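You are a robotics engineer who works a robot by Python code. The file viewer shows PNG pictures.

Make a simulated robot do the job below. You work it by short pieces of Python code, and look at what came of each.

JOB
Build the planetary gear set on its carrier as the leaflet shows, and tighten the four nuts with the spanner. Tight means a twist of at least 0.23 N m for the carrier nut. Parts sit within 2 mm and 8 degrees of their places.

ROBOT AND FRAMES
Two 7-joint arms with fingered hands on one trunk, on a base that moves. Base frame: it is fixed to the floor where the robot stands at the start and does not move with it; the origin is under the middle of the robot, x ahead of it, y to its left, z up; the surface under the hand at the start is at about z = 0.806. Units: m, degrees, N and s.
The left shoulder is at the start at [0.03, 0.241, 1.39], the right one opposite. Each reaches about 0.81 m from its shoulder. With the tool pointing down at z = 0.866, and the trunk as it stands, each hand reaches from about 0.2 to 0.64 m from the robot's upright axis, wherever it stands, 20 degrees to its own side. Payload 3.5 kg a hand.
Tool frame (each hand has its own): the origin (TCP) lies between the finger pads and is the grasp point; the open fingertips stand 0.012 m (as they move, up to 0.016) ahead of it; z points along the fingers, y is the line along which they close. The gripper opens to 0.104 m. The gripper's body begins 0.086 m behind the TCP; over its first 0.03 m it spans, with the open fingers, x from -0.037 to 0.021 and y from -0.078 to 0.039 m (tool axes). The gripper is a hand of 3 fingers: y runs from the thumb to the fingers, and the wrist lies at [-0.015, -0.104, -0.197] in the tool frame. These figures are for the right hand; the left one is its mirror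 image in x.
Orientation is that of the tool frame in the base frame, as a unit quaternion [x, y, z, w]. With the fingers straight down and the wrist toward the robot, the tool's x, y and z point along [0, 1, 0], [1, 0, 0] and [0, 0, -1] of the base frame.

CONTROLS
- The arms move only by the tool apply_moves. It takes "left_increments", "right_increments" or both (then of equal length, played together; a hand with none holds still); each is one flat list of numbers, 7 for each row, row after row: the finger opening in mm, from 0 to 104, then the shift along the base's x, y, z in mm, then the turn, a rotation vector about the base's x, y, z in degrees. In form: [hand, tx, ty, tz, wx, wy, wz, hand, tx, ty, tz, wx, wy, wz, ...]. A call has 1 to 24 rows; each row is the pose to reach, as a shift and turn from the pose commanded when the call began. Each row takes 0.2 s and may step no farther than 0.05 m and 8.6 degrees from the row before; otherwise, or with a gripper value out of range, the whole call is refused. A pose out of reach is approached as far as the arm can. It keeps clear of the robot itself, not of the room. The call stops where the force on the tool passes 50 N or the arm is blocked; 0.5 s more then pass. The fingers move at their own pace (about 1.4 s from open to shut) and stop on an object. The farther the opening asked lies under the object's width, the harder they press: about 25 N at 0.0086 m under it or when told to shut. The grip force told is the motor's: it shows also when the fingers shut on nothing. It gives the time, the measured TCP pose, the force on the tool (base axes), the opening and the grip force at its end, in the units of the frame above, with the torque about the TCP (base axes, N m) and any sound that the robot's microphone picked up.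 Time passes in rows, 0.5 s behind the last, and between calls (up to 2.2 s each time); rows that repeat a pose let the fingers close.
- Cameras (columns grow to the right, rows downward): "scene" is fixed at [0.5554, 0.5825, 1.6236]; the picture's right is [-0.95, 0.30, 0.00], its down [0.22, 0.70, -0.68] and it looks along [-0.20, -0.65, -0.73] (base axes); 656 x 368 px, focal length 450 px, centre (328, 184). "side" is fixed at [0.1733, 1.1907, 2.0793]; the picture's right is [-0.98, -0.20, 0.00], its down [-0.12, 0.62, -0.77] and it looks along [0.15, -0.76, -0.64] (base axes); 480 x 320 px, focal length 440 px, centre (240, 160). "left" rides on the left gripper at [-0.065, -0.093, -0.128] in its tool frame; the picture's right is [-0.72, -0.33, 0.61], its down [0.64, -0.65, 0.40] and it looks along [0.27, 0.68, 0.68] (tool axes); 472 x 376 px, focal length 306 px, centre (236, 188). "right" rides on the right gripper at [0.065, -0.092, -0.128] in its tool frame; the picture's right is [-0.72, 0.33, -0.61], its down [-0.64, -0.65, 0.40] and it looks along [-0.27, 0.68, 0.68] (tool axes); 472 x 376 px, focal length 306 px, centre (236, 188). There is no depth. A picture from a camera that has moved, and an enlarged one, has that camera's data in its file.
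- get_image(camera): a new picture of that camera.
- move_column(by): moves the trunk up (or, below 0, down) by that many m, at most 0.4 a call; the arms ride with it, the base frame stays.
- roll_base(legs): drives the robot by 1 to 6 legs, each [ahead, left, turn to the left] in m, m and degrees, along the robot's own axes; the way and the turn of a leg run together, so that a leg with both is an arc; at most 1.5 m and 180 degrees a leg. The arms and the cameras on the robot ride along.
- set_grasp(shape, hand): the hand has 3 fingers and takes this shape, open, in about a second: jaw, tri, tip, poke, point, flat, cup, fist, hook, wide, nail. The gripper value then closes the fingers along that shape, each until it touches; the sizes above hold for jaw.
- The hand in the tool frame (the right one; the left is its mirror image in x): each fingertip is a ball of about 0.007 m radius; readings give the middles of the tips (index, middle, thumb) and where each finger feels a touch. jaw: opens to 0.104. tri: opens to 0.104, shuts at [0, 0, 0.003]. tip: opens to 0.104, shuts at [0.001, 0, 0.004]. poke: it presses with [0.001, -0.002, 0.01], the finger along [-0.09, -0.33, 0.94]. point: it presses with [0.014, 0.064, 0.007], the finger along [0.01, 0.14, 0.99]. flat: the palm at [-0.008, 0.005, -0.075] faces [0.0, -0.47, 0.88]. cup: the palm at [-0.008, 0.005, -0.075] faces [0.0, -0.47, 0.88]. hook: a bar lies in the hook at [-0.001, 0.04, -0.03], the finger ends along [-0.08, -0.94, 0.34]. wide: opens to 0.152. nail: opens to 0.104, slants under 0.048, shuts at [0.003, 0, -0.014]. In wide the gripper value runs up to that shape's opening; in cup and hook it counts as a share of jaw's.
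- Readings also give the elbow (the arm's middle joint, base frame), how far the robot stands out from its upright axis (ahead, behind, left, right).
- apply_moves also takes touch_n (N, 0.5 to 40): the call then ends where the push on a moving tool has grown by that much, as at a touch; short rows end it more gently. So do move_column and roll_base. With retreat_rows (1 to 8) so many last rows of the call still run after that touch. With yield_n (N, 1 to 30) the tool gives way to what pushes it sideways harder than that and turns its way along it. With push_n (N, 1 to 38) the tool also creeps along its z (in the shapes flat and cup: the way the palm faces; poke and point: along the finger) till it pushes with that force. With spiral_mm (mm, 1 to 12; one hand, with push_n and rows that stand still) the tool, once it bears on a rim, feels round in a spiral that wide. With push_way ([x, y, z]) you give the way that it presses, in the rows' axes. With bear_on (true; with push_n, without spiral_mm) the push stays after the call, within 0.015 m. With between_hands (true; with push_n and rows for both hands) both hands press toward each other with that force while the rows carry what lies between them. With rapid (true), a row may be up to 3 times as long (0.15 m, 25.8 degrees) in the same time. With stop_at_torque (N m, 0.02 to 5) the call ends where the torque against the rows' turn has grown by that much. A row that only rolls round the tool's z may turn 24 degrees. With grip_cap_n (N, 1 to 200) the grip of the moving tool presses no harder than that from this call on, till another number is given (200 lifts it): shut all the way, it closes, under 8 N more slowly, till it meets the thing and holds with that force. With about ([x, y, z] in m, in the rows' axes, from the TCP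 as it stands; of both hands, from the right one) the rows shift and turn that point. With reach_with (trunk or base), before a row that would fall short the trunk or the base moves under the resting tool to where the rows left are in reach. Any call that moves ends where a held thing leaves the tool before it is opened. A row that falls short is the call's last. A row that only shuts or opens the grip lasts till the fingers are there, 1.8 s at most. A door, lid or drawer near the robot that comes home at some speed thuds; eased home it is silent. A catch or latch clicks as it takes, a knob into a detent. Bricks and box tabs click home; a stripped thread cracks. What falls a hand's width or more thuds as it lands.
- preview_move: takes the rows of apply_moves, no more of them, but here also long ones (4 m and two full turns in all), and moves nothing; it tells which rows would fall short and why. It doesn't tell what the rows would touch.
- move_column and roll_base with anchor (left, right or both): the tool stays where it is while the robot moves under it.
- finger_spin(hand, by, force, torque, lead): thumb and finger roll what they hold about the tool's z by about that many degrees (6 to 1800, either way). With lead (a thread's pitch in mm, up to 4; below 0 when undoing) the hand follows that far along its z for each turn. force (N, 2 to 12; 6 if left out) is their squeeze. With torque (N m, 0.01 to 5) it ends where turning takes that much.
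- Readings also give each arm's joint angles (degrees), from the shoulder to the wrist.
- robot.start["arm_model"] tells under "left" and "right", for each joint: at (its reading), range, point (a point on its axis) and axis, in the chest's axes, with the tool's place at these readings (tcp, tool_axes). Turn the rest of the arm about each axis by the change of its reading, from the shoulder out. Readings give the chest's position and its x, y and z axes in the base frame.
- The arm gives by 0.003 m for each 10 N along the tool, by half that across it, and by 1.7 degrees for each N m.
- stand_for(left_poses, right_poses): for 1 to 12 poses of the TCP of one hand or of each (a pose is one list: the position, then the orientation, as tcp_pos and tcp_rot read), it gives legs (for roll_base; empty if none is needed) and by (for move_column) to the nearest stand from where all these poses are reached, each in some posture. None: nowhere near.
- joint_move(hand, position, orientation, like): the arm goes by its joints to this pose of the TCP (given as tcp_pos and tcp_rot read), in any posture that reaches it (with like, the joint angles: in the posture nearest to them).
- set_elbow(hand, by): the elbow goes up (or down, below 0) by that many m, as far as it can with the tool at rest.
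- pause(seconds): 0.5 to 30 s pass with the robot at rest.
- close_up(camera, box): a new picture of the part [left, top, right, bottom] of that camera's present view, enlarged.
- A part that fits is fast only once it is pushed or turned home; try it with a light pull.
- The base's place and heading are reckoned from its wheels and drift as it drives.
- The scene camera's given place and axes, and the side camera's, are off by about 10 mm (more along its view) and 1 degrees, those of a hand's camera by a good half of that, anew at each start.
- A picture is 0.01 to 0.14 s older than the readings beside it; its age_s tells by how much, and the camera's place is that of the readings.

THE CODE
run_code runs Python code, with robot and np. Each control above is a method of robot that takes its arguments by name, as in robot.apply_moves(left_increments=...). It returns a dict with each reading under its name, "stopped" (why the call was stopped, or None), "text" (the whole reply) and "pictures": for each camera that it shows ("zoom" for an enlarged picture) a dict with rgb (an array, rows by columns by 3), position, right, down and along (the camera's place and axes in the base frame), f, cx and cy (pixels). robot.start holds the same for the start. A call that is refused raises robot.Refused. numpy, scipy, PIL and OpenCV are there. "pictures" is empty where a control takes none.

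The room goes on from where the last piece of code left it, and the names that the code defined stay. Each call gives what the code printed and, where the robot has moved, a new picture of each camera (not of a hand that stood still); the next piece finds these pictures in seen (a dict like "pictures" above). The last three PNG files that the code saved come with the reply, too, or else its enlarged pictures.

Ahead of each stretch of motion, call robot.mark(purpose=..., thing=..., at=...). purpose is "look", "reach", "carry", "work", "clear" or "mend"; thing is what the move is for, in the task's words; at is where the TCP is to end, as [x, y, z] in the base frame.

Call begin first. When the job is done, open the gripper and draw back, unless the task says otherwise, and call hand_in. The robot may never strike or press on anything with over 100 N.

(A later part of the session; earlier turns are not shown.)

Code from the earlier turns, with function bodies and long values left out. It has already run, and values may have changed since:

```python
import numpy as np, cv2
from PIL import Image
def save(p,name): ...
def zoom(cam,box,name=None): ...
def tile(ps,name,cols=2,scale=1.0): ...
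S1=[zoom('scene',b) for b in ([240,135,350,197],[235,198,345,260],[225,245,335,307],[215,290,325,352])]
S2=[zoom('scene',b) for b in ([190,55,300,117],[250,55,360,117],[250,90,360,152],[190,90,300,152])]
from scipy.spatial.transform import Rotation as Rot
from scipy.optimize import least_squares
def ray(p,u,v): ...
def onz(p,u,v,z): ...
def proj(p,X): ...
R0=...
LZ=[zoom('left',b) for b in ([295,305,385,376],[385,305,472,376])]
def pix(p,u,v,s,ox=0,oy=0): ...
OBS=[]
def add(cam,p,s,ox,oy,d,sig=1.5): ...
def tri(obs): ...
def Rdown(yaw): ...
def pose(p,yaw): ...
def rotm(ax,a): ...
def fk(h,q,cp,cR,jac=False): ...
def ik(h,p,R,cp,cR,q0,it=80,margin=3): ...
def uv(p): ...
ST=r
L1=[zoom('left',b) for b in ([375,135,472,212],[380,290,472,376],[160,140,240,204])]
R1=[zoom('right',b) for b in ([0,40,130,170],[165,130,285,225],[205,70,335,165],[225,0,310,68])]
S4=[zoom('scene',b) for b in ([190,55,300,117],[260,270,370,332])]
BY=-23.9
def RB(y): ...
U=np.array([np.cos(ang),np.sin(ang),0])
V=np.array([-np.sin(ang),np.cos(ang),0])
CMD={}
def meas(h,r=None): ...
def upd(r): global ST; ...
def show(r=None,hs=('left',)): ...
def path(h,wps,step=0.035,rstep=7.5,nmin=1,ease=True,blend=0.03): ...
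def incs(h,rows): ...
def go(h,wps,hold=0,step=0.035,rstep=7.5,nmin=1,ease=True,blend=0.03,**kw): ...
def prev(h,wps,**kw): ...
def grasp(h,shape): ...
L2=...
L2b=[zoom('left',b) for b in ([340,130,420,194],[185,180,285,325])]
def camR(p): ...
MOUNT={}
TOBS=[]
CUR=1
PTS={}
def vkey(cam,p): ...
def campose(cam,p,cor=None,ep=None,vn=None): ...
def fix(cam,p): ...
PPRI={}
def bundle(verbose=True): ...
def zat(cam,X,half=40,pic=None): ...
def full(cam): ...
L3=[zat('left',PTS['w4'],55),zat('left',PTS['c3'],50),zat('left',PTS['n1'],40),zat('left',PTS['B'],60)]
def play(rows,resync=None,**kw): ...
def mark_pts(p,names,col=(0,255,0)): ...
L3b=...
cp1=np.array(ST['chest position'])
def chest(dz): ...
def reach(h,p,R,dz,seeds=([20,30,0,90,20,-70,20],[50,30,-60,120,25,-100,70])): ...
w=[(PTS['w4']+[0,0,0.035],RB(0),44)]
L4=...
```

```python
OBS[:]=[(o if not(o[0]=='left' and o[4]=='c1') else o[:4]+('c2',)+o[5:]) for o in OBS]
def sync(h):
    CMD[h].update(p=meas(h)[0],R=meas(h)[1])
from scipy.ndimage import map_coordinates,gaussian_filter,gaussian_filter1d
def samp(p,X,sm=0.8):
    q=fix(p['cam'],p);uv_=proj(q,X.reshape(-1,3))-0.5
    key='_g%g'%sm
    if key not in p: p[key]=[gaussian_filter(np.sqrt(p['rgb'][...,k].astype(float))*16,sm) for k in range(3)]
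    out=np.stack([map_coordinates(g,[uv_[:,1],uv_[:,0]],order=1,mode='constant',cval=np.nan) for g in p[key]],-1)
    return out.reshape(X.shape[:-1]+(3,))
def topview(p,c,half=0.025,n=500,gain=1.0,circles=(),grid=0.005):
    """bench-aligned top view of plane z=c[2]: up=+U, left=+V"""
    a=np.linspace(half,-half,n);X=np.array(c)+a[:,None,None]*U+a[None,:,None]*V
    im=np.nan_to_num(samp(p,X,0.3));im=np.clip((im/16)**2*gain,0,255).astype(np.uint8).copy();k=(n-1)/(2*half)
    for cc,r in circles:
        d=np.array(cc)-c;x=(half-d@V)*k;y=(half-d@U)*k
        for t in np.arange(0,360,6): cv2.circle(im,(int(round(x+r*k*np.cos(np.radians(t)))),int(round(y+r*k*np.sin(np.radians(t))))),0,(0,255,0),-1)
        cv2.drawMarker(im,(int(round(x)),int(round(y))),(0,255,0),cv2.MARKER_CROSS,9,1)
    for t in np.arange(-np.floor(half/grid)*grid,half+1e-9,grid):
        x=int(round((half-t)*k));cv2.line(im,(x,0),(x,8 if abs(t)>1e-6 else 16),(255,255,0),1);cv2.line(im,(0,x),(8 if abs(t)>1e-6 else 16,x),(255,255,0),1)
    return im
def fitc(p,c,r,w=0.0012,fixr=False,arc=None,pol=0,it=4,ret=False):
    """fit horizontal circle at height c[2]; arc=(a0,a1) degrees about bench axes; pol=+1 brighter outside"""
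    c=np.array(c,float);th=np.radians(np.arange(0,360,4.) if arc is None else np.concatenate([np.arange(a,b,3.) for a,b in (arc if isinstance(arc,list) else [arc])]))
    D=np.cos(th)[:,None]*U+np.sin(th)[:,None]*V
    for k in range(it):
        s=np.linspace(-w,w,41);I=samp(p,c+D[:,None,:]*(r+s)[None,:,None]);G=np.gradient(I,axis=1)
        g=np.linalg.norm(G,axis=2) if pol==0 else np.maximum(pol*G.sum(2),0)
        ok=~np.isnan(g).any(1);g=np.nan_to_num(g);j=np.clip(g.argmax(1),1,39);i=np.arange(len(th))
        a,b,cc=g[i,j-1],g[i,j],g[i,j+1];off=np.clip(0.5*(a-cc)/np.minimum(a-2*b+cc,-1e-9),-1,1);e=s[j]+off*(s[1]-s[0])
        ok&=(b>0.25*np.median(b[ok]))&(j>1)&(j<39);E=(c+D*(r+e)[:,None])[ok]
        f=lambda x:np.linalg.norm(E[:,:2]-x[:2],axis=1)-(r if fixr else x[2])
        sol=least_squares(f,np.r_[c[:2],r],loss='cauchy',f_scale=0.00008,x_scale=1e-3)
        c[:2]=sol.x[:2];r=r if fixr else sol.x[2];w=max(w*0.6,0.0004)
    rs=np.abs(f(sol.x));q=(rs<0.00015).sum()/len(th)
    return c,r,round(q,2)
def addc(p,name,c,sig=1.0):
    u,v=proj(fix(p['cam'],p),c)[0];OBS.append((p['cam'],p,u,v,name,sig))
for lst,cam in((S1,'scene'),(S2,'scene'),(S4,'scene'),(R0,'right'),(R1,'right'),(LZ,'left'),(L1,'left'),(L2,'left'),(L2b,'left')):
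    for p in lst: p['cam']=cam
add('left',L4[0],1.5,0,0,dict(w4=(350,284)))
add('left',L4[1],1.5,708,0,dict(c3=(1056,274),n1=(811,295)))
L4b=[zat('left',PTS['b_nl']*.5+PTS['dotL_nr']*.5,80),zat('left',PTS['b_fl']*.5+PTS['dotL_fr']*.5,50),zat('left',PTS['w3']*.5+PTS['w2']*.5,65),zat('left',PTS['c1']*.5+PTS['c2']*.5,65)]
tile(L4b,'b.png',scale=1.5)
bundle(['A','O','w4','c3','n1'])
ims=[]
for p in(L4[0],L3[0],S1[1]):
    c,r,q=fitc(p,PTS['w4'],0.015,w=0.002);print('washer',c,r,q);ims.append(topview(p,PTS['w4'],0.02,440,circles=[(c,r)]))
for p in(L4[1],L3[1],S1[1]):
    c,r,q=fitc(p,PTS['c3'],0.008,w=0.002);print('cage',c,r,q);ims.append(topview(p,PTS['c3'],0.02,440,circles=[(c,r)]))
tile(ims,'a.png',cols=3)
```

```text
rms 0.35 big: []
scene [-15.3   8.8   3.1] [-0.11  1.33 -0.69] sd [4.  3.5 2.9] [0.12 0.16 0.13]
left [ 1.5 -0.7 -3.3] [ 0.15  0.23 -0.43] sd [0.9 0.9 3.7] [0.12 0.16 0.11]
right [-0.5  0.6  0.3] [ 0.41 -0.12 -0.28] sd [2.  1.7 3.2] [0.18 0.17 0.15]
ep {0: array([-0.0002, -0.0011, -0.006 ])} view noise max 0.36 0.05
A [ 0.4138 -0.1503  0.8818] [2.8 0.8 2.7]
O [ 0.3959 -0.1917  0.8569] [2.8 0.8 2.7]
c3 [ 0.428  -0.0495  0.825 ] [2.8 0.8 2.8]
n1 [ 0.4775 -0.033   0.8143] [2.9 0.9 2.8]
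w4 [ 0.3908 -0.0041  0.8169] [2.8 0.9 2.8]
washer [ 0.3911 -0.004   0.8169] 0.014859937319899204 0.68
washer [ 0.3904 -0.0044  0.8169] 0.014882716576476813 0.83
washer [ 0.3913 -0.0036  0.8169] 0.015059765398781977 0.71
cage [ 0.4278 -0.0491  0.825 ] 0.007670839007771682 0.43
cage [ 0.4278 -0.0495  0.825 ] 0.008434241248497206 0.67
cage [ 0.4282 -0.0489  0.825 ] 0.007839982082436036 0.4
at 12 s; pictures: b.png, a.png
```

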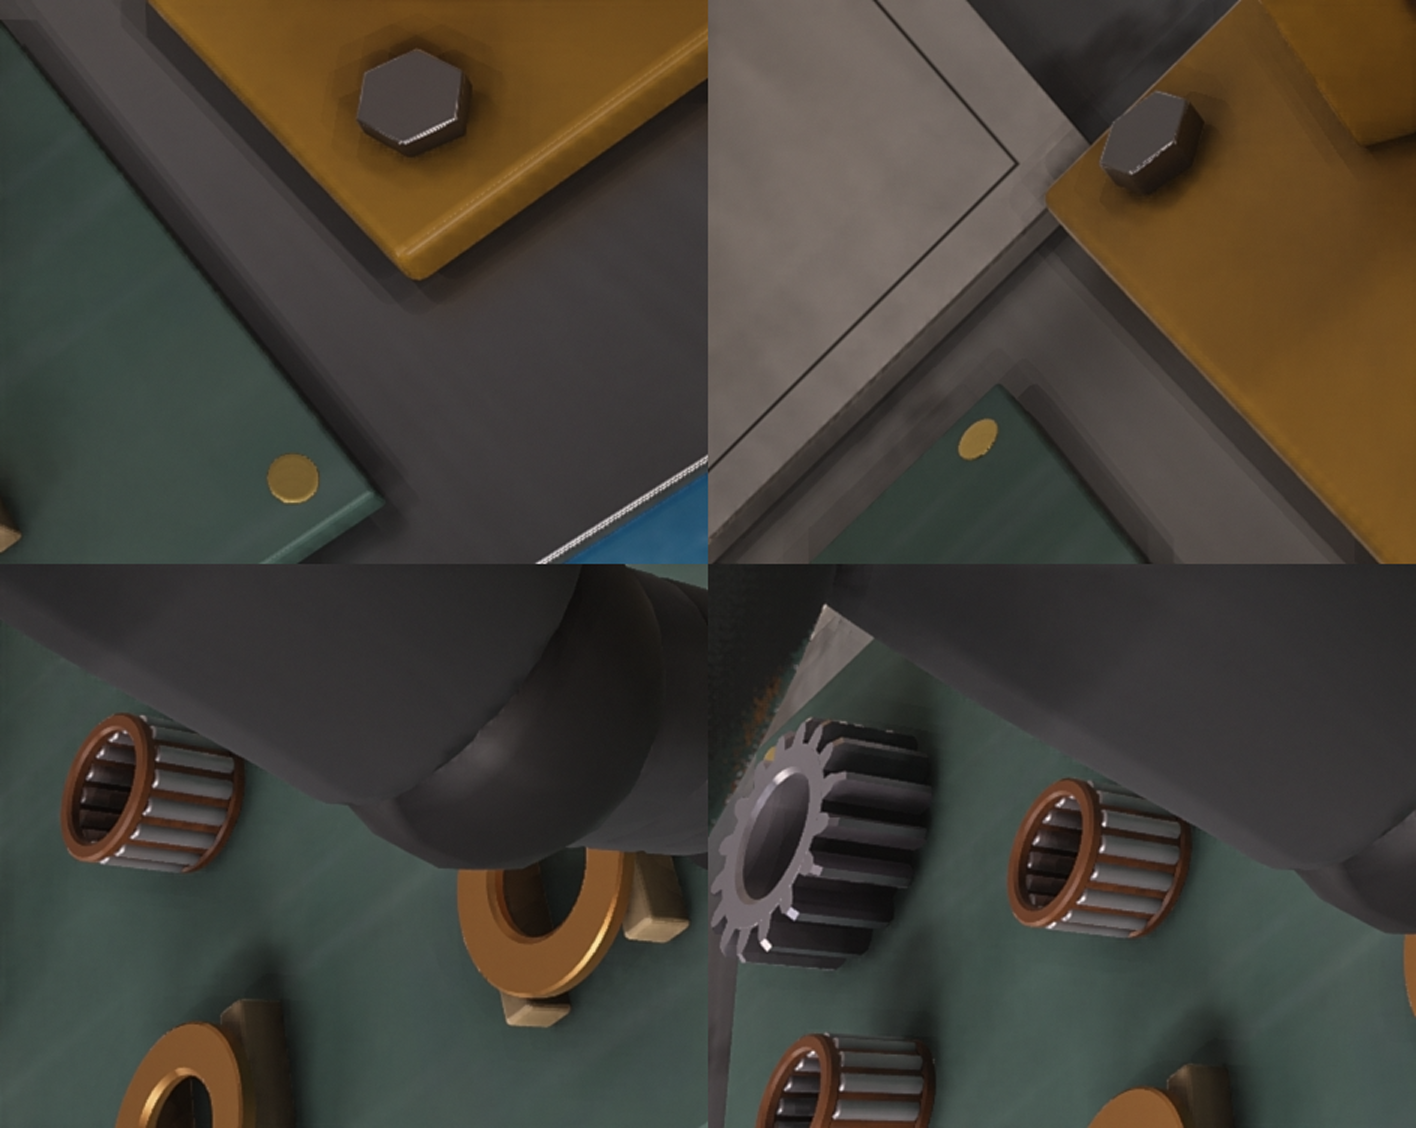

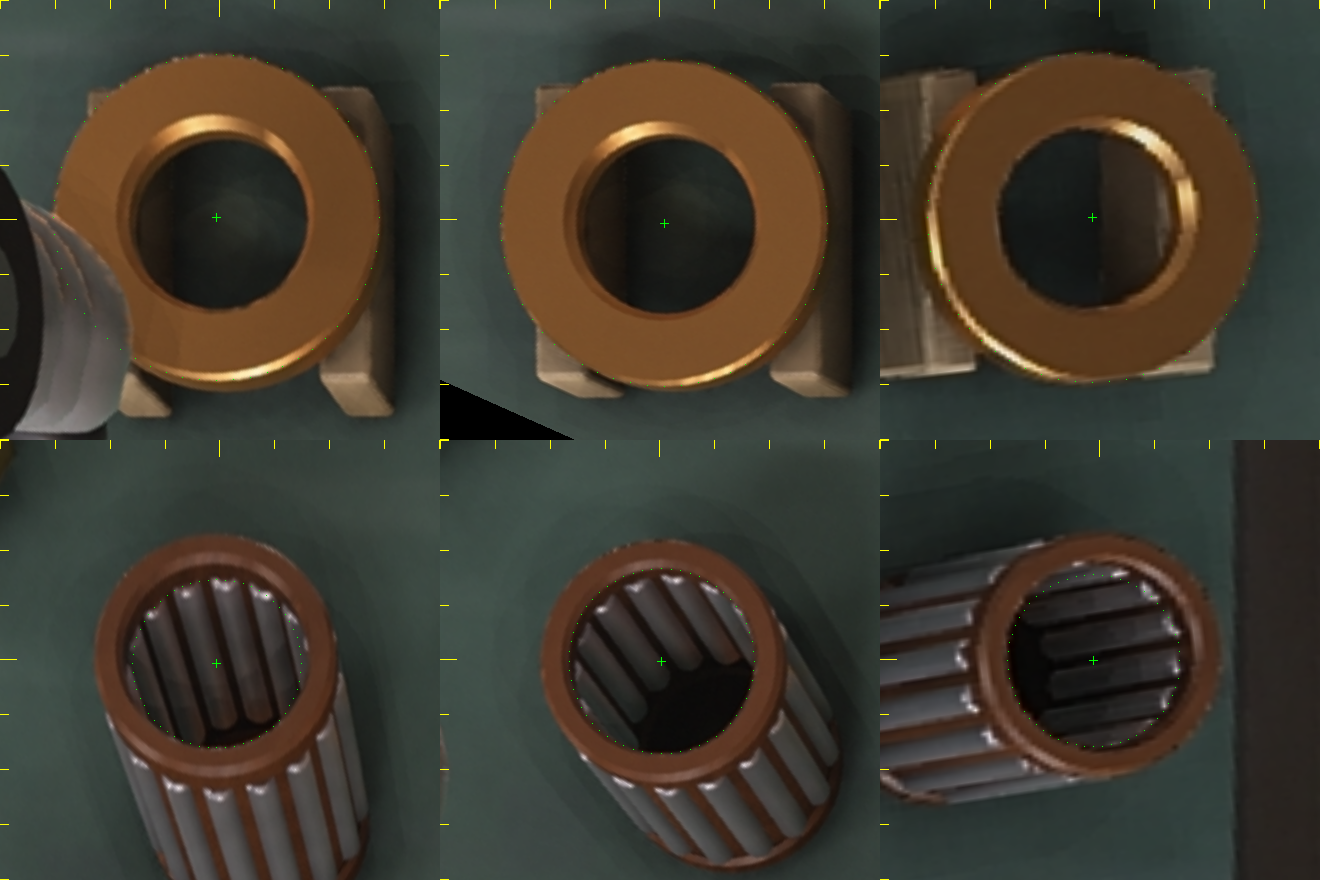

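```python
add('left',L4b[0],1.5,0,0,dict(b_nl=(410,96),dotL_nr=(293,478)))
add('left',L4b[1],1.5,708,0,dict(b_fl=(1144,134),dotL_fr=(977,439)))
add('left',L4b[2],1.5,0,564,dict(c2=(105,787)))
add('left',L4b[3],1.5,708,564,dict(c2=(1053,852),pl2=(775,835)))
bundle(['A','O','w4','dotL_nr'])
def tipsw(h,r=None):
    r=r or ST;p,R=meas(h,r);return p+R.apply(np.array(r[h+'_fingertips']))
def ballov(p,cs,rad=0.007):
    im=cv2.resize(p['rgb'],None,fx=2,fy=2,interpolation=cv2.INTER_CUBIC);q=fix(p['cam'],p)
    for c in cs:
        u,v=proj(q,c)[0];d=(c-q['position'])@q['along']
        cv2.circle(im,(int(u*2),int(v*2)),int(2*rad*p['f']/d),(0,255,0),1)
    return im
T=tipsw('left');print(T)
z1=zat('scene',meas('left')[0],55);z2=zat('left',meas('left')[0],90);z3=zat('side',meas('left')[0],40)
Image.fromarray(ballov(z1,T[[0,2]])).save('a.png');Image.fromarray(ballov(z2,T[[0,2]])).save('b.png')
```

```text
rms 0.37 big: []
scene [-15.4   9.3   2.2] [-0.11  1.32 -0.66] sd [4.  3.5 2.8] [0.12 0.16 0.12]
left [ 1.7 -0.5 -3.2] [ 0.21  0.16 -0.42] sd [0.9 0.9 3.7] [0.11 0.15 0.11]
right [-0.7  0.6  0.7] [ 0.43 -0.09 -0.27] sd [2.  1.7 3.2] [0.18 0.17 0.15]
ep {0: array([-0.0003, -0.0011, -0.0061])} view noise max 0.34 0.04
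A [ 0.4143 -0.1503  0.8812] [2.8 0.8 2.7]
O [ 0.3963 -0.1917  0.8563] [2.8 0.8 2.7]
dotL_nr [ 0.3467 -0.0364  0.8056] [2.8 0.9 2.7]
w4 [ 0.3913 -0.004   0.8163] [2.8 0.9 2.8]
[[ 0.4192 -0.0145  0.8501]
 [ 0.3917  0.0073  0.9012]
 [ 0.3651  0.0089  0.8508]]
at 12 s; pictures: a.png, b.png
```

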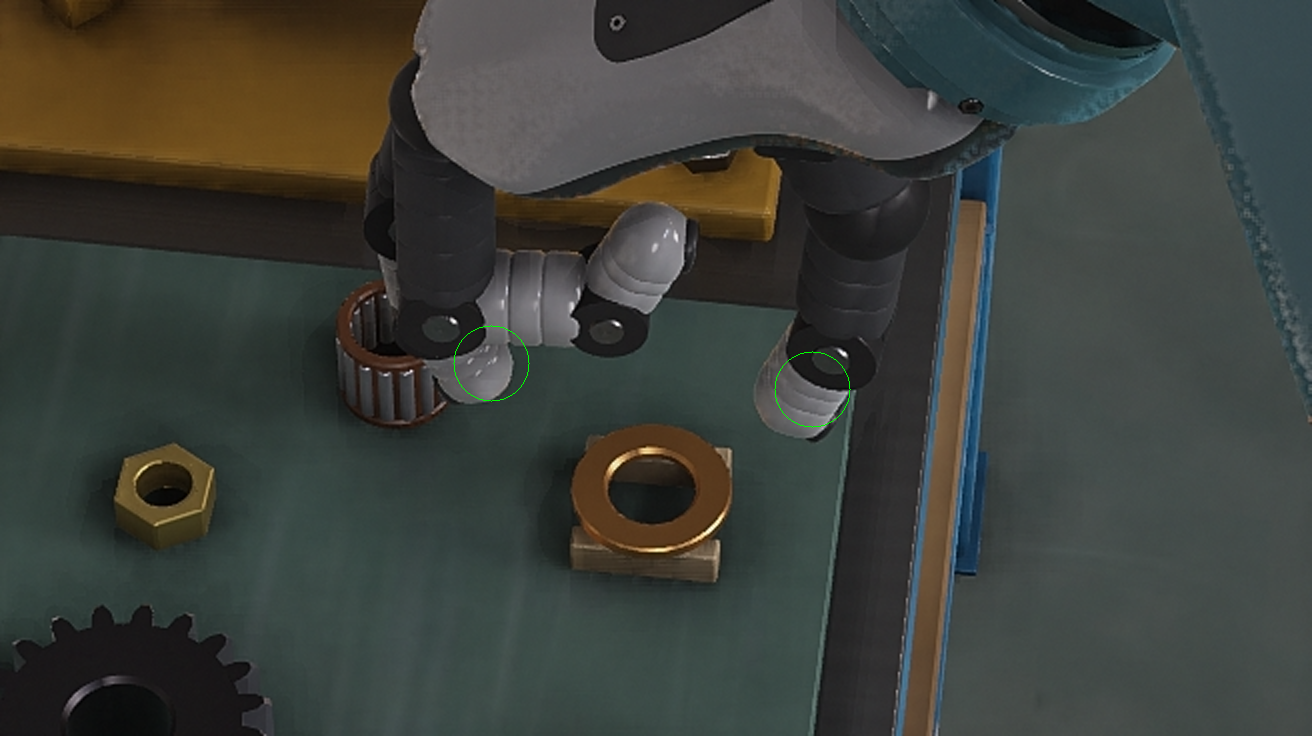

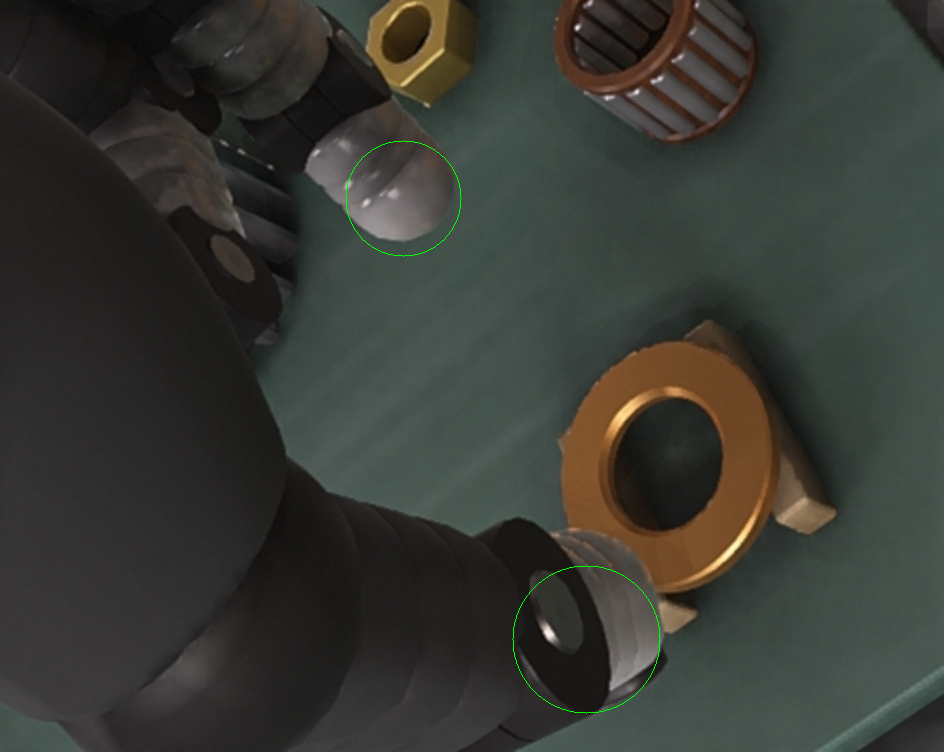

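```python
OBS.append(('scene',z1,475/2,366/2,'ti1',1.5));OBS.append(('scene',z1,795/2,398/2,'tt1',1.5))
PPRI['ti1']=(T[0],0.0006);PPRI['tt1']=(T[2],0.0006);PTS['ti1']=T[0];PTS['tt1']=T[2]
tp=np.array(ST['left_fingertips'])
TOBS.append(('left',z2,398/2,185/2,tp[0],0.0007));TOBS.append(('left',z2,585/2,612/2,tp[2],0.0012))
bundle(['A','B','C','D','O','w4','dotL_nr','c3'])
Image.fromarray(ballov(z1,T[[0,2]])).save('a.png');Image.fromarray(ballov(z2,T[[0,2]])).save('b.png')
```

```text
rms 0.38 big: []
scene [-12.3   8.    1.6] [-0.12  1.3  -0.68] sd [2.7 2.2 2.6] [0.12 0.15 0.12]
left [ 2.4  0.  -6.1] [ 0.18  0.16 -0.43] sd [0.7 0.6 0.9] [0.11 0.15 0.11]
right [-0.3  2.3 -1.6] [ 0.42 -0.09 -0.28] sd [1.5 1.2 1.4] [0.18 0.17 0.15]
ep {0: array([-0.0004, -0.0001, -0.0059])} view noise max 0.33 0.05
A [ 0.4115 -0.1501  0.8825] [0.6 0.5 0.7]
B [ 0.435  -0.2098  0.8825] [0.7 0.6 0.7]
C [ 0.3522 -0.1733  0.8825] [0.6 0.5 0.7]
D [ 0.3755 -0.2328  0.8825] [0.7 0.6 0.7]
O [ 0.3936 -0.1915  0.8576] [0.7 0.5 0.8]
c3 [ 0.4258 -0.0492  0.8257] [0.6 0.5 0.8]
dotL_nr [ 0.3439 -0.0362  0.8068] [0.6 0.5 0.8]
w4 [ 0.3885 -0.0038  0.8176] [0.6 0.5 0.9]
at 12 s; pictures: a.png, b.png
```

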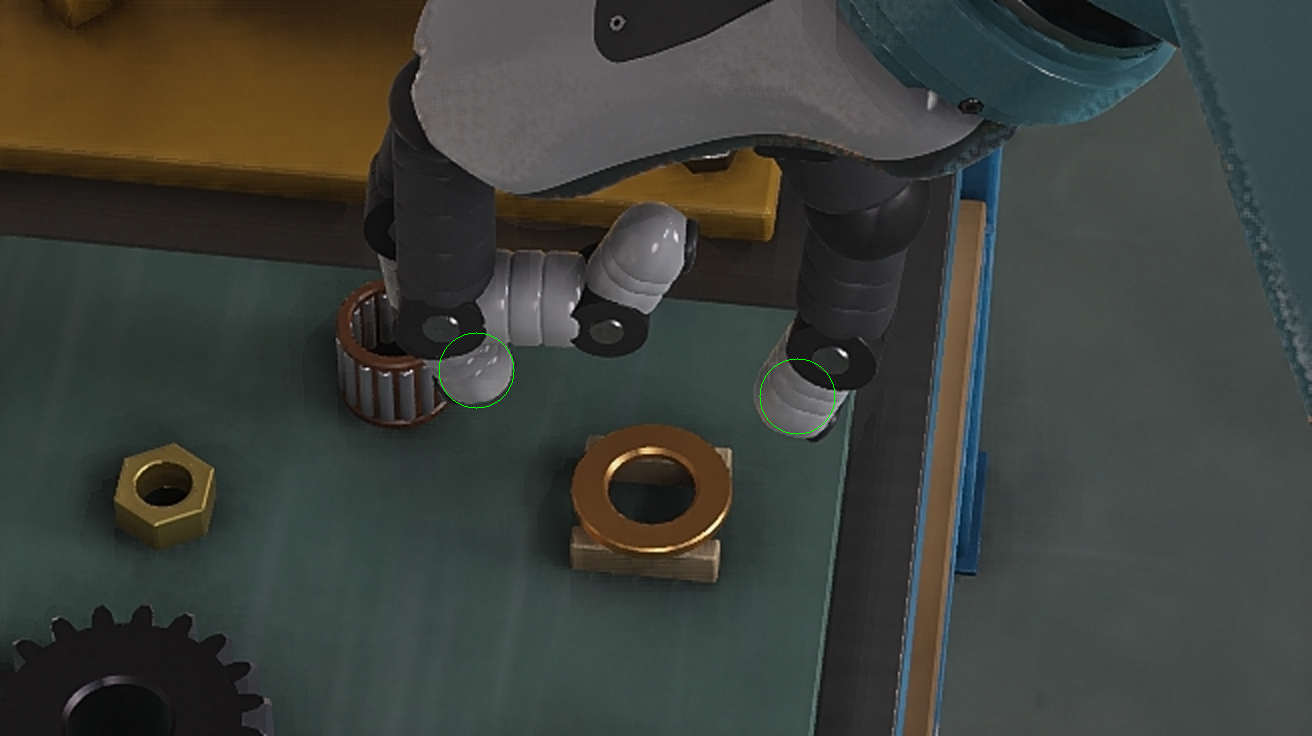

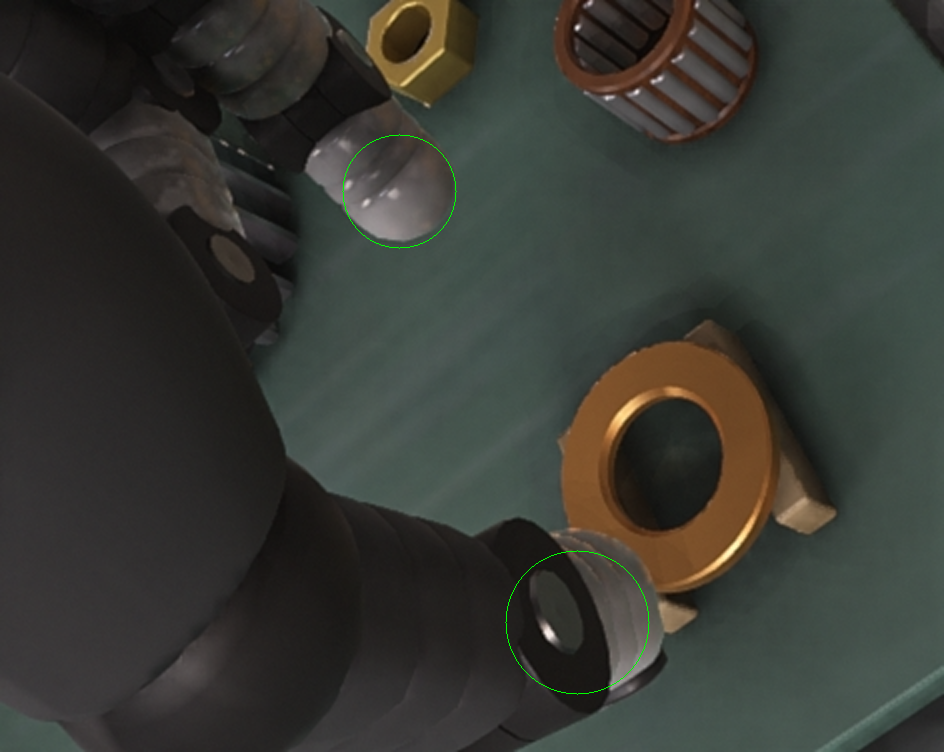

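```python
sync('left')
def fl(p): return [round(float(x),4) for x in p]
tgt=PTS['w4']+[0,0,0.002]
robot.mark(purpose="reach",thing="washer",at=fl(tgt))
go('left',[(tgt,RB(0),40)],step=0.008,touch_n=3);show()
if not ST['stopped']:
    go('left',[(None,None,0)],grip_cap_n=8);show()
z1=zat('scene',meas('left')[0],55);z2=zat('left',meas('left')[0],70)
T=tipsw('left')
Image.fromarray(ballov(z1,T[[0,2]])).save('a.png');Image.fromarray(ballov(z2,T[[0,2]])).save('b.png')
```

```text
t 14.1 stopped: None
  left [ 0.3867 -0.0037  0.8189] tilt/yaw [-0.03 -0.16 -0.18] cmd-meas mm [ 1.8 -0.1  0.7] F [0.0, 0.5, 0.1] T [0.0, -0.02, -0.01] open 0.0404 grip 0.1
   tips [[-0.0002, 0.0272, 0.0041], [0.0091, -0.0044, -0.0477], [0.0, -0.0281, 0.0033]] q [36.5, 50.2, -87.2, 118.1, -2.3, -67.9, 89.0]
   | left joints allow a turn about the tool's z of: [80.0, -70.0]
t 15.9 stopped: stopped in row 1 (left hand): the held thing left the tool; the commanded pose is now the measured one
  left [ 0.3868 -0.0035  0.8191] tilt/yaw [-0.1  -0.06 -0.02] cmd-meas mm [0. 0. 0.] F [-0.2, -0.3, 0.1] T [-0.01, 0.01, 0.01] open 0.0138 grip 0.1
   tips [[-0.0001, 0.0159, 0.0045], [0.0091, -0.0044, -0.0477], [-0.0004, -0.0139, 0.0029]] q [36.5, 50.2, -87.2, 118.1, -2.3, -67.9, 89.0]
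   | left_mean force: [0.06, -0.05, 0.0]
   | right_mean force: [-0.04, 0.1, -0.14]
   | left joints allow a turn about the tool's z of: [80.0, -70.0]
   | stopped in row 1 (left hand): the held thing left the tool; the commanded pose is now the measured one
at 16 s; pictures: scene, left, side, a.png, b.png
```

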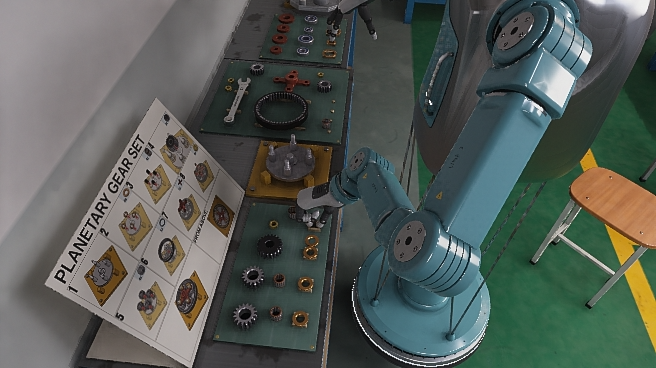

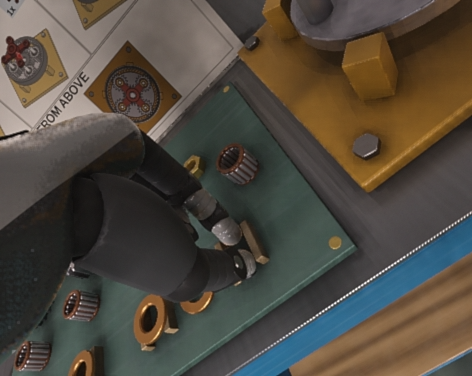

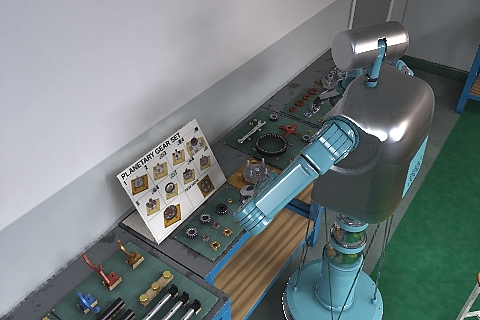

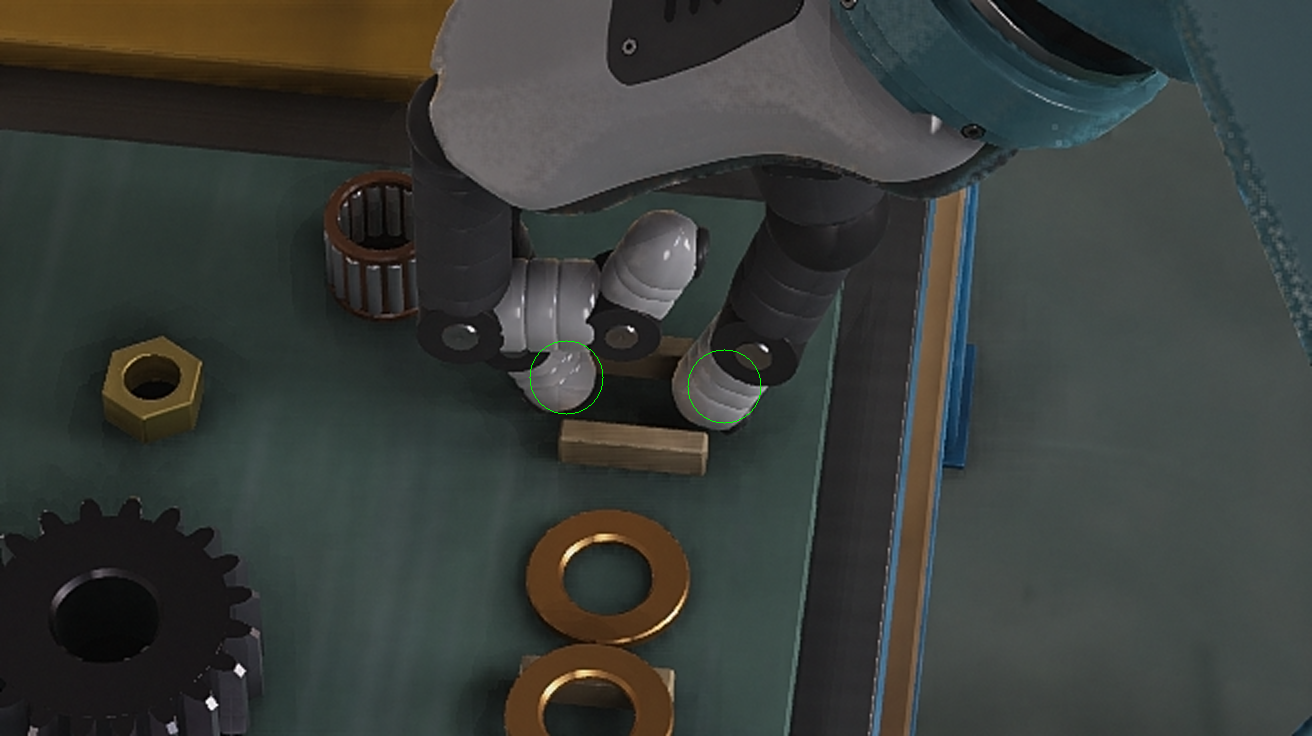

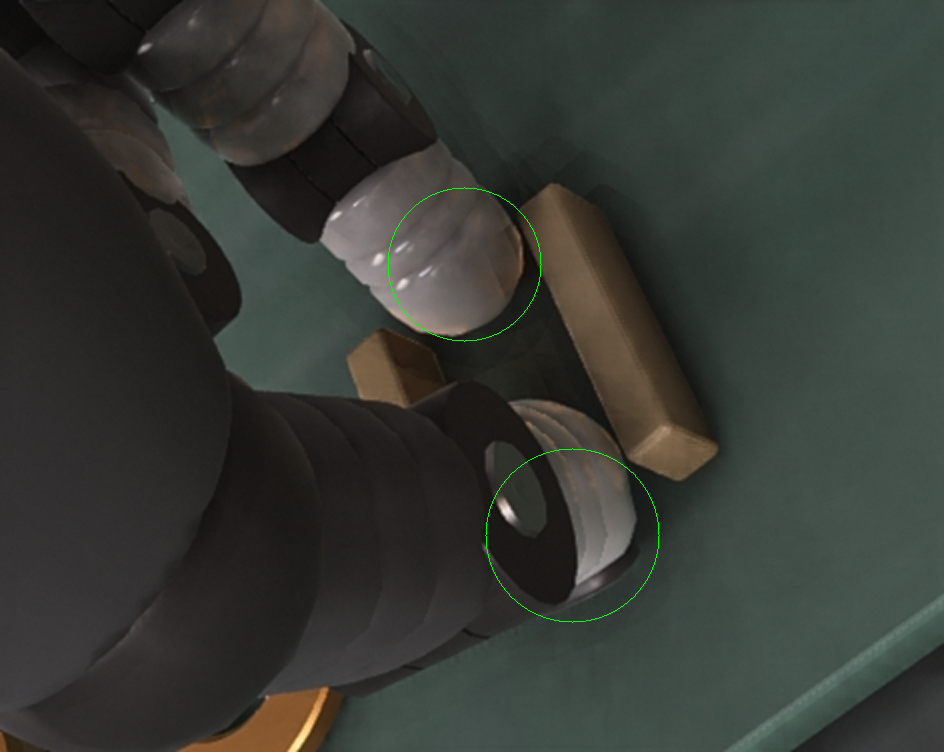

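```python
ZM=0.8065
c0=onz(fix('scene',z1),608/2,575/2,ZM+0.0022);print(c0,(c0-PTS['w4'])@U,(c0-PTS['w4'])@V)
za=zat('scene',c0,55);zb=zat('left',c0,60)
ims=[]
for p in(za,zb):
    c,r,q=fitc(p,c0,0.0148,w=0.0015);print(c,r,q);ims.append(topview(p,c0,0.04,600,circles=[(c,r)]))
tile(ims,'a.png')
zc=zat('side',meas('left')[0],40);Image.fromarray(cv2.resize(zc['rgb'],None,fx=2,fy=2,interpolation=cv2.INTER_CUBIC)).save('b.png')
Image.fromarray(cv2.resize(zb['rgb'],None,fx=2,fy=2,interpolation=cv2.INTER_CUBIC)).save('c.png')
```

```text
[0.4056 0.0316 0.8087] 0.0012659257344234099 0.039205877370309186
[0.4057 0.0318 0.8087] 0.015029528732052131 0.7
[0.4058 0.0322 0.8087] 0.01475397008094082 0.44
at 16 s; pictures: a.png, b.png, c.png
```

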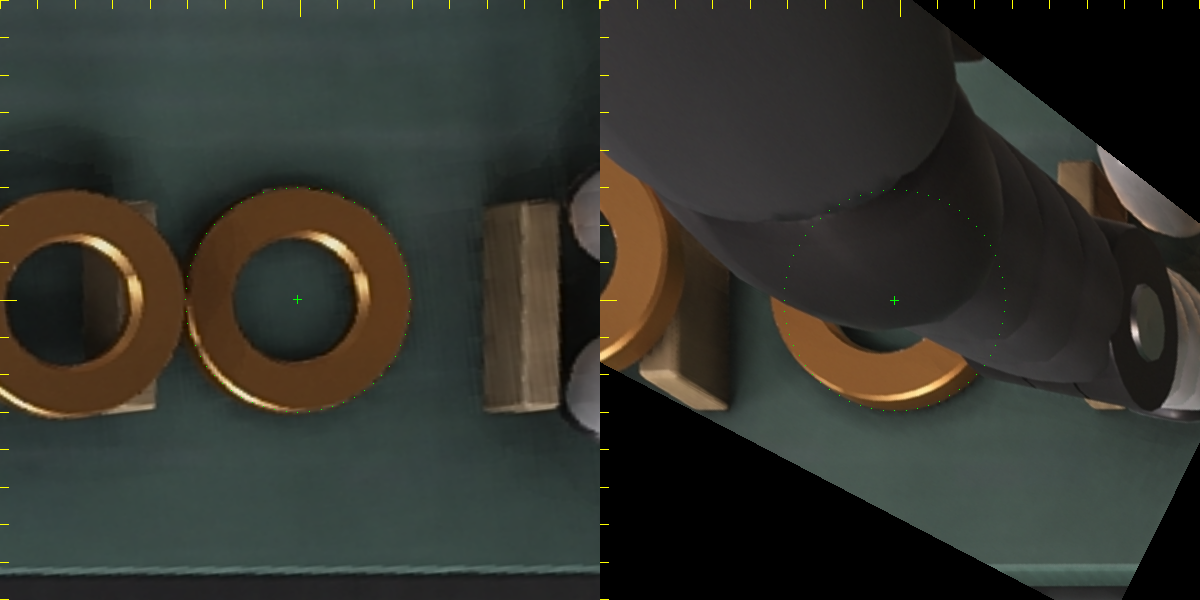

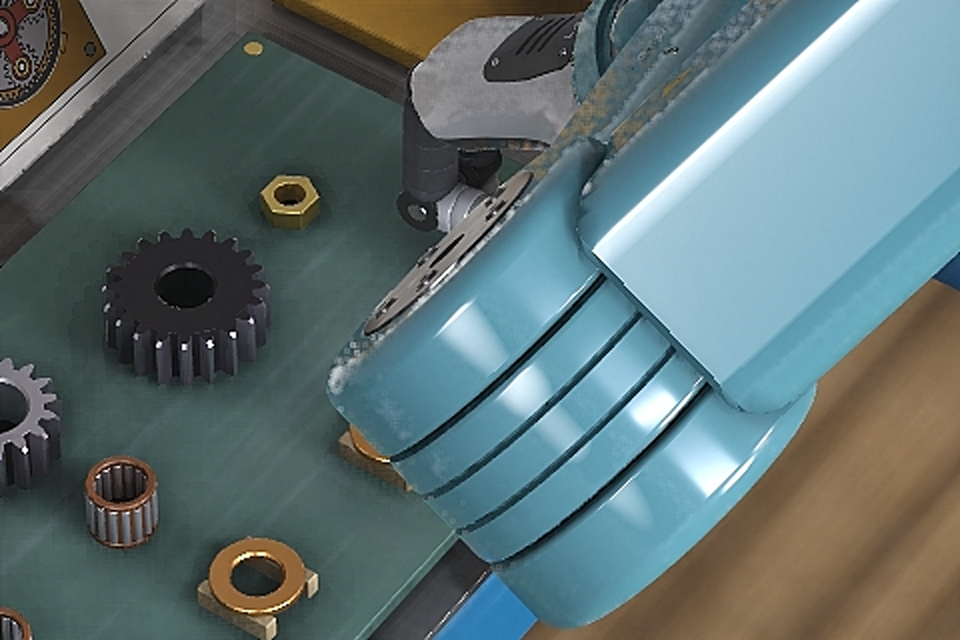

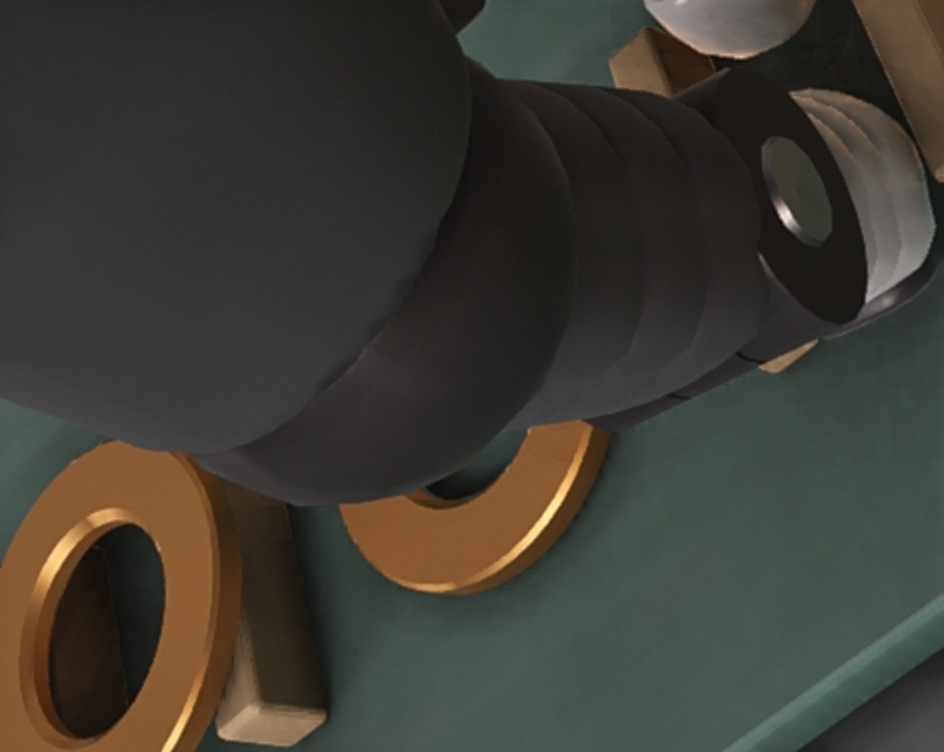

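```python
W0=np.array([0.4057,0.0319,ZM])
robot.mark(purpose="mend",thing="washer",at=fl(W0+[0,0,0.005]))
sync('left')
p0=CMD['left']['p']
go('left',[(p0+[0,0,0.025],None,30),(W0+[0,0,0.04],RB(0),40)],step=0.02,blend=0.012);show()
grasp('left','nail');show();sync('left')
go('left',[(W0+[0,0,0.022],RB(0),40)],nmin=4,hold=1);show()
z1=zat('scene',meas('left')[0],55);z2=zat('left',meas('left')[0]+[0,0,-0.005],80)
T=tipsw('left')
Image.fromarray(ballov(z1,T[[0,2]])).save('a.png');Image.fromarray(ballov(z2,T[[0,2]])).save('b.png')
```

```text
t 17.7 stopped: None
  left [0.4059 0.0324 0.8472] tilt/yaw [-0.1  -0.06 -0.02] cmd-meas mm [-0.2 -0.5 -0.7] F [-0.4, 0.3, 0.5] T [-0.03, 0.0, 0.03] open 0.0385 grip 0.1
   tips [[0.0, 0.0265, 0.0047], [0.0091, -0.0044, -0.0477], [0.0002, -0.0283, 0.0026]] q [37.6, 59.3, -84.7, 123.5, 1.5, -64.1, 86.7]
   | left joints allow a turn about the tool's z of: [60.0, -100.0]
t 18.6 stopped: None
  left [0.4057 0.0322 0.847 ] tilt/yaw [-0.1  -0.06 -0.02] cmd-meas mm [ 0.  -0.3 -0.5] F [0.3, -0.4, 1.1] T [-0.04, -0.01, -0.02] open 0.0927 grip 0.2
   tips [[0.0003, 0.0562, 0.003], [0.0091, -0.0044, -0.0477], [-0.0002, -0.0587, 0.0014]] q [37.6, 59.3, -84.7, 123.5, 1.5, -64.2, 86.7]
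t 20.2 stopped: None
  left [0.4067 0.0315 0.8283] tilt/yaw [-0.1  -0.06 -0.02] cmd-meas mm [-1.   0.4  0.2] F [0.1, -0.1, -0.3] T [0.0, 0.03, 0.03] open 0.046 grip 2.7
   tips [[-0.0007, 0.0286, -0.0129], [0.0091, -0.0044, -0.0477], [0.0001, -0.0309, -0.014]] q [36.0, 57.6, -85.0, 119.8, -0.6, -62.2, 87.6]
   | left joints allow a turn about the tool's z of: [70.0, -100.0]
at 20 s; pictures: scene, left, side, a.png, b.png
```

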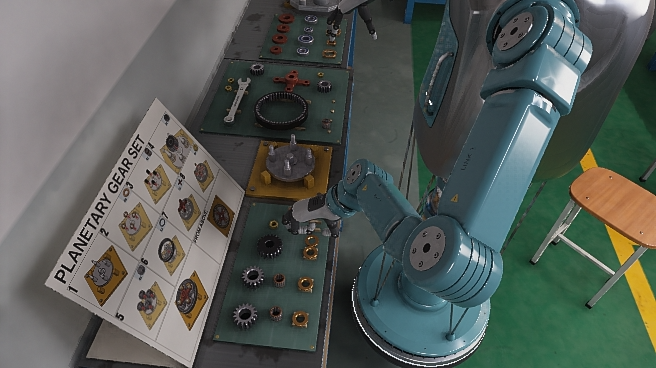

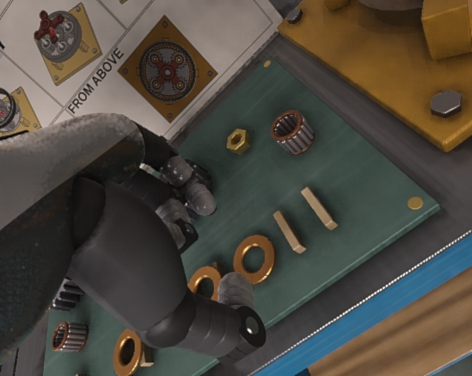

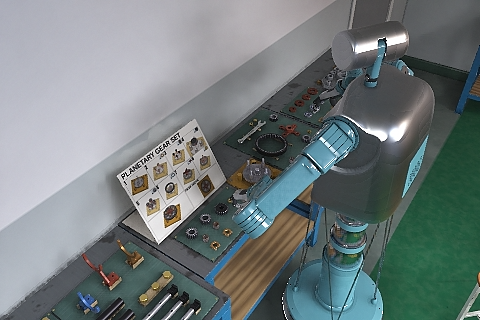

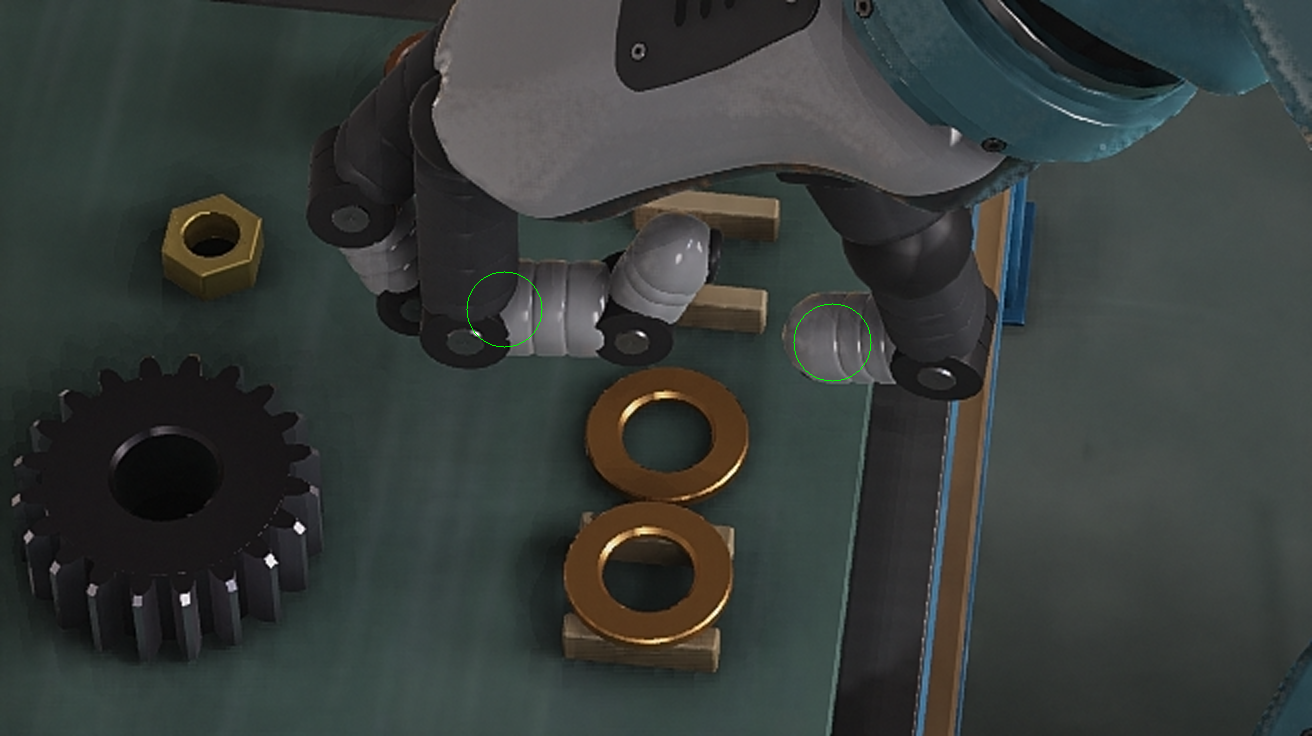

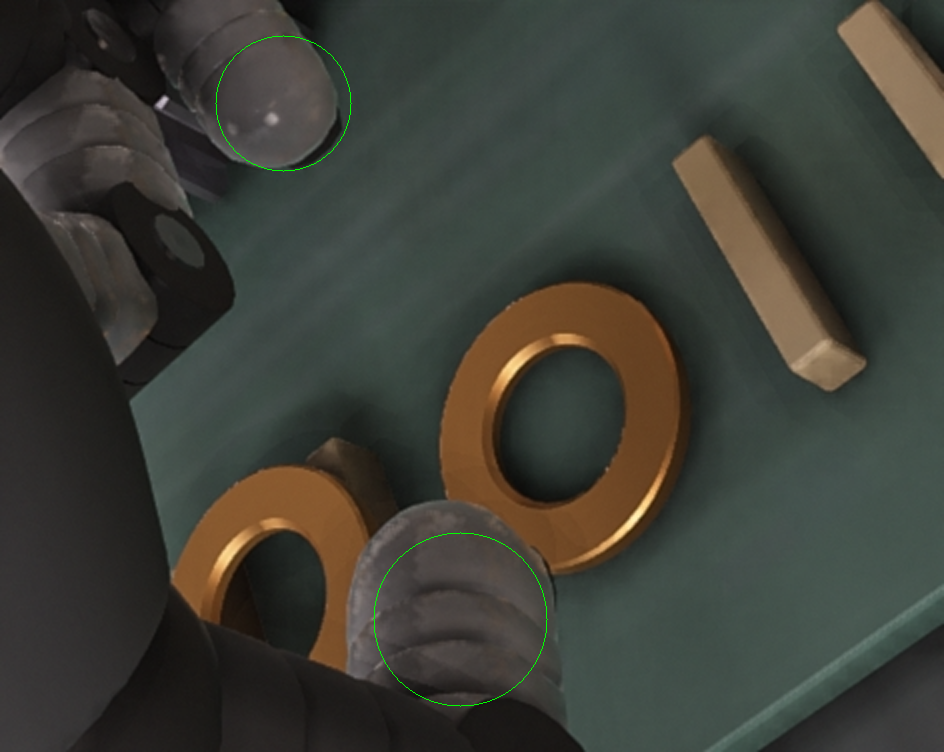

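```python
c,r,q=fitc(z2,W0+[0,0,0.0028],0.0085,w=0.0015,arc=(150,330));print(c,r,q)
c,r,q=fitc(z2,W0+[0,0,0.0022],0.0148,w=0.0015,arc=(-40,120));print(c,r,q)
upd(robot.pause(seconds=0.5));show();sync('left')
tp=np.array(ST['left_fingertips']);mid=(tp[0]+tp[2])/2;print(mid)
R=CMD['left']['R'];off=R.apply([mid[0],mid[1],0])
tgt=np.r_[W0[:2]-off[:2],ZM]
robot.mark(purpose="mend",thing="washer",at=fl(tgt))
go('left',[(tgt,RB(0),40)],step=0.008,touch_n=3);show()
go('left',[(None,None,40)],nmin=5,push_n=3);show()
z1=zat('scene',meas('left')[0],55);z2=zat('left',W0,80)
T=tipsw('left');print(T,(T[0]+T[2])/2)
Image.fromarray(ballov(z1,T[[0,2]])).save('a.png');Image.fromarray(ballov(z2,T[[0,2]])).save('b.png')
```

```text
[0.406  0.0325 0.8093] 0.008378959174776969 0.75
[0.4073 0.0325 0.8087] 0.01481033720483925 0.67
t 20.7 stopped: None
  left [0.4068 0.0315 0.8285] tilt/yaw [-0.1  -0.06 -0.02] cmd-meas mm [-1.1  0.4  0. ] F [-0.8, 0.4, -0.1] T [-0.01, 0.02, 0.01] open 0.0402 grip 0.2
   tips [[-0.0011, 0.027, -0.0125], [0.0091, -0.0044, -0.0477], [-0.0012, -0.0277, -0.0148]] q [36.0, 57.6, -84.9, 119.9, -0.6, -62.2, 87.6]
   | left_mean force: [-0.32, -0.03, 0.61]
   | right_mean force: [-0.2, 0.19, 0.04]
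[-0.0011 -0.0003 -0.0137]
t 22.3 stopped: None
  left [0.4062 0.0322 0.8058] tilt/yaw [-0.1  -0.06 -0.02] cmd-meas mm [0.3 0.6 0.7] F [0.9, 0.6, -0.2] T [-0.01, -0.01, -0.01] open 0.0405 grip 0.1
   tips [[-0.0019, 0.0272, -0.014], [0.0091, -0.0044, -0.0477], [-0.0012, -0.0277, -0.0148]] q [35.9, 55.7, -87.5, 115.5, -3.3, -59.8, 90.3]
   | left joints allow a turn about the tool's z of: [70.0, -110.0]
t 23.6 stopped: None
  left [0.4076 0.0331 0.8003] tilt/yaw [-0.1  -0.06 -0.02] cmd-meas mm [0. 0. 0.] F [0.5, 0.5, 0.0] T [0.03, 0.01, -0.01] open 0.0405 grip 0.0
   tips [[-0.0019, 0.0272, -0.014], [0.0091, -0.0044, -0.0477], [-0.0012, -0.0277, -0.0148]] q [35.4, 55.3, -87.5, 114.5, -3.8, -59.1, 90.6]
   | left_mean force: [0.03, -0.07, 0.08]
   | right_mean force: [0.03, 0.05, -0.01]
   | left joints allow a turn about the tool's z of: [70.0, -110.0]
[[0.4317 0.0204 0.8143]
 [0.4072 0.0433 0.848 ]
 [0.3818 0.0433 0.8151]] [0.4067 0.0318 0.8147]
at 24 s; pictures: scene, left, side, a.png, b.png
```

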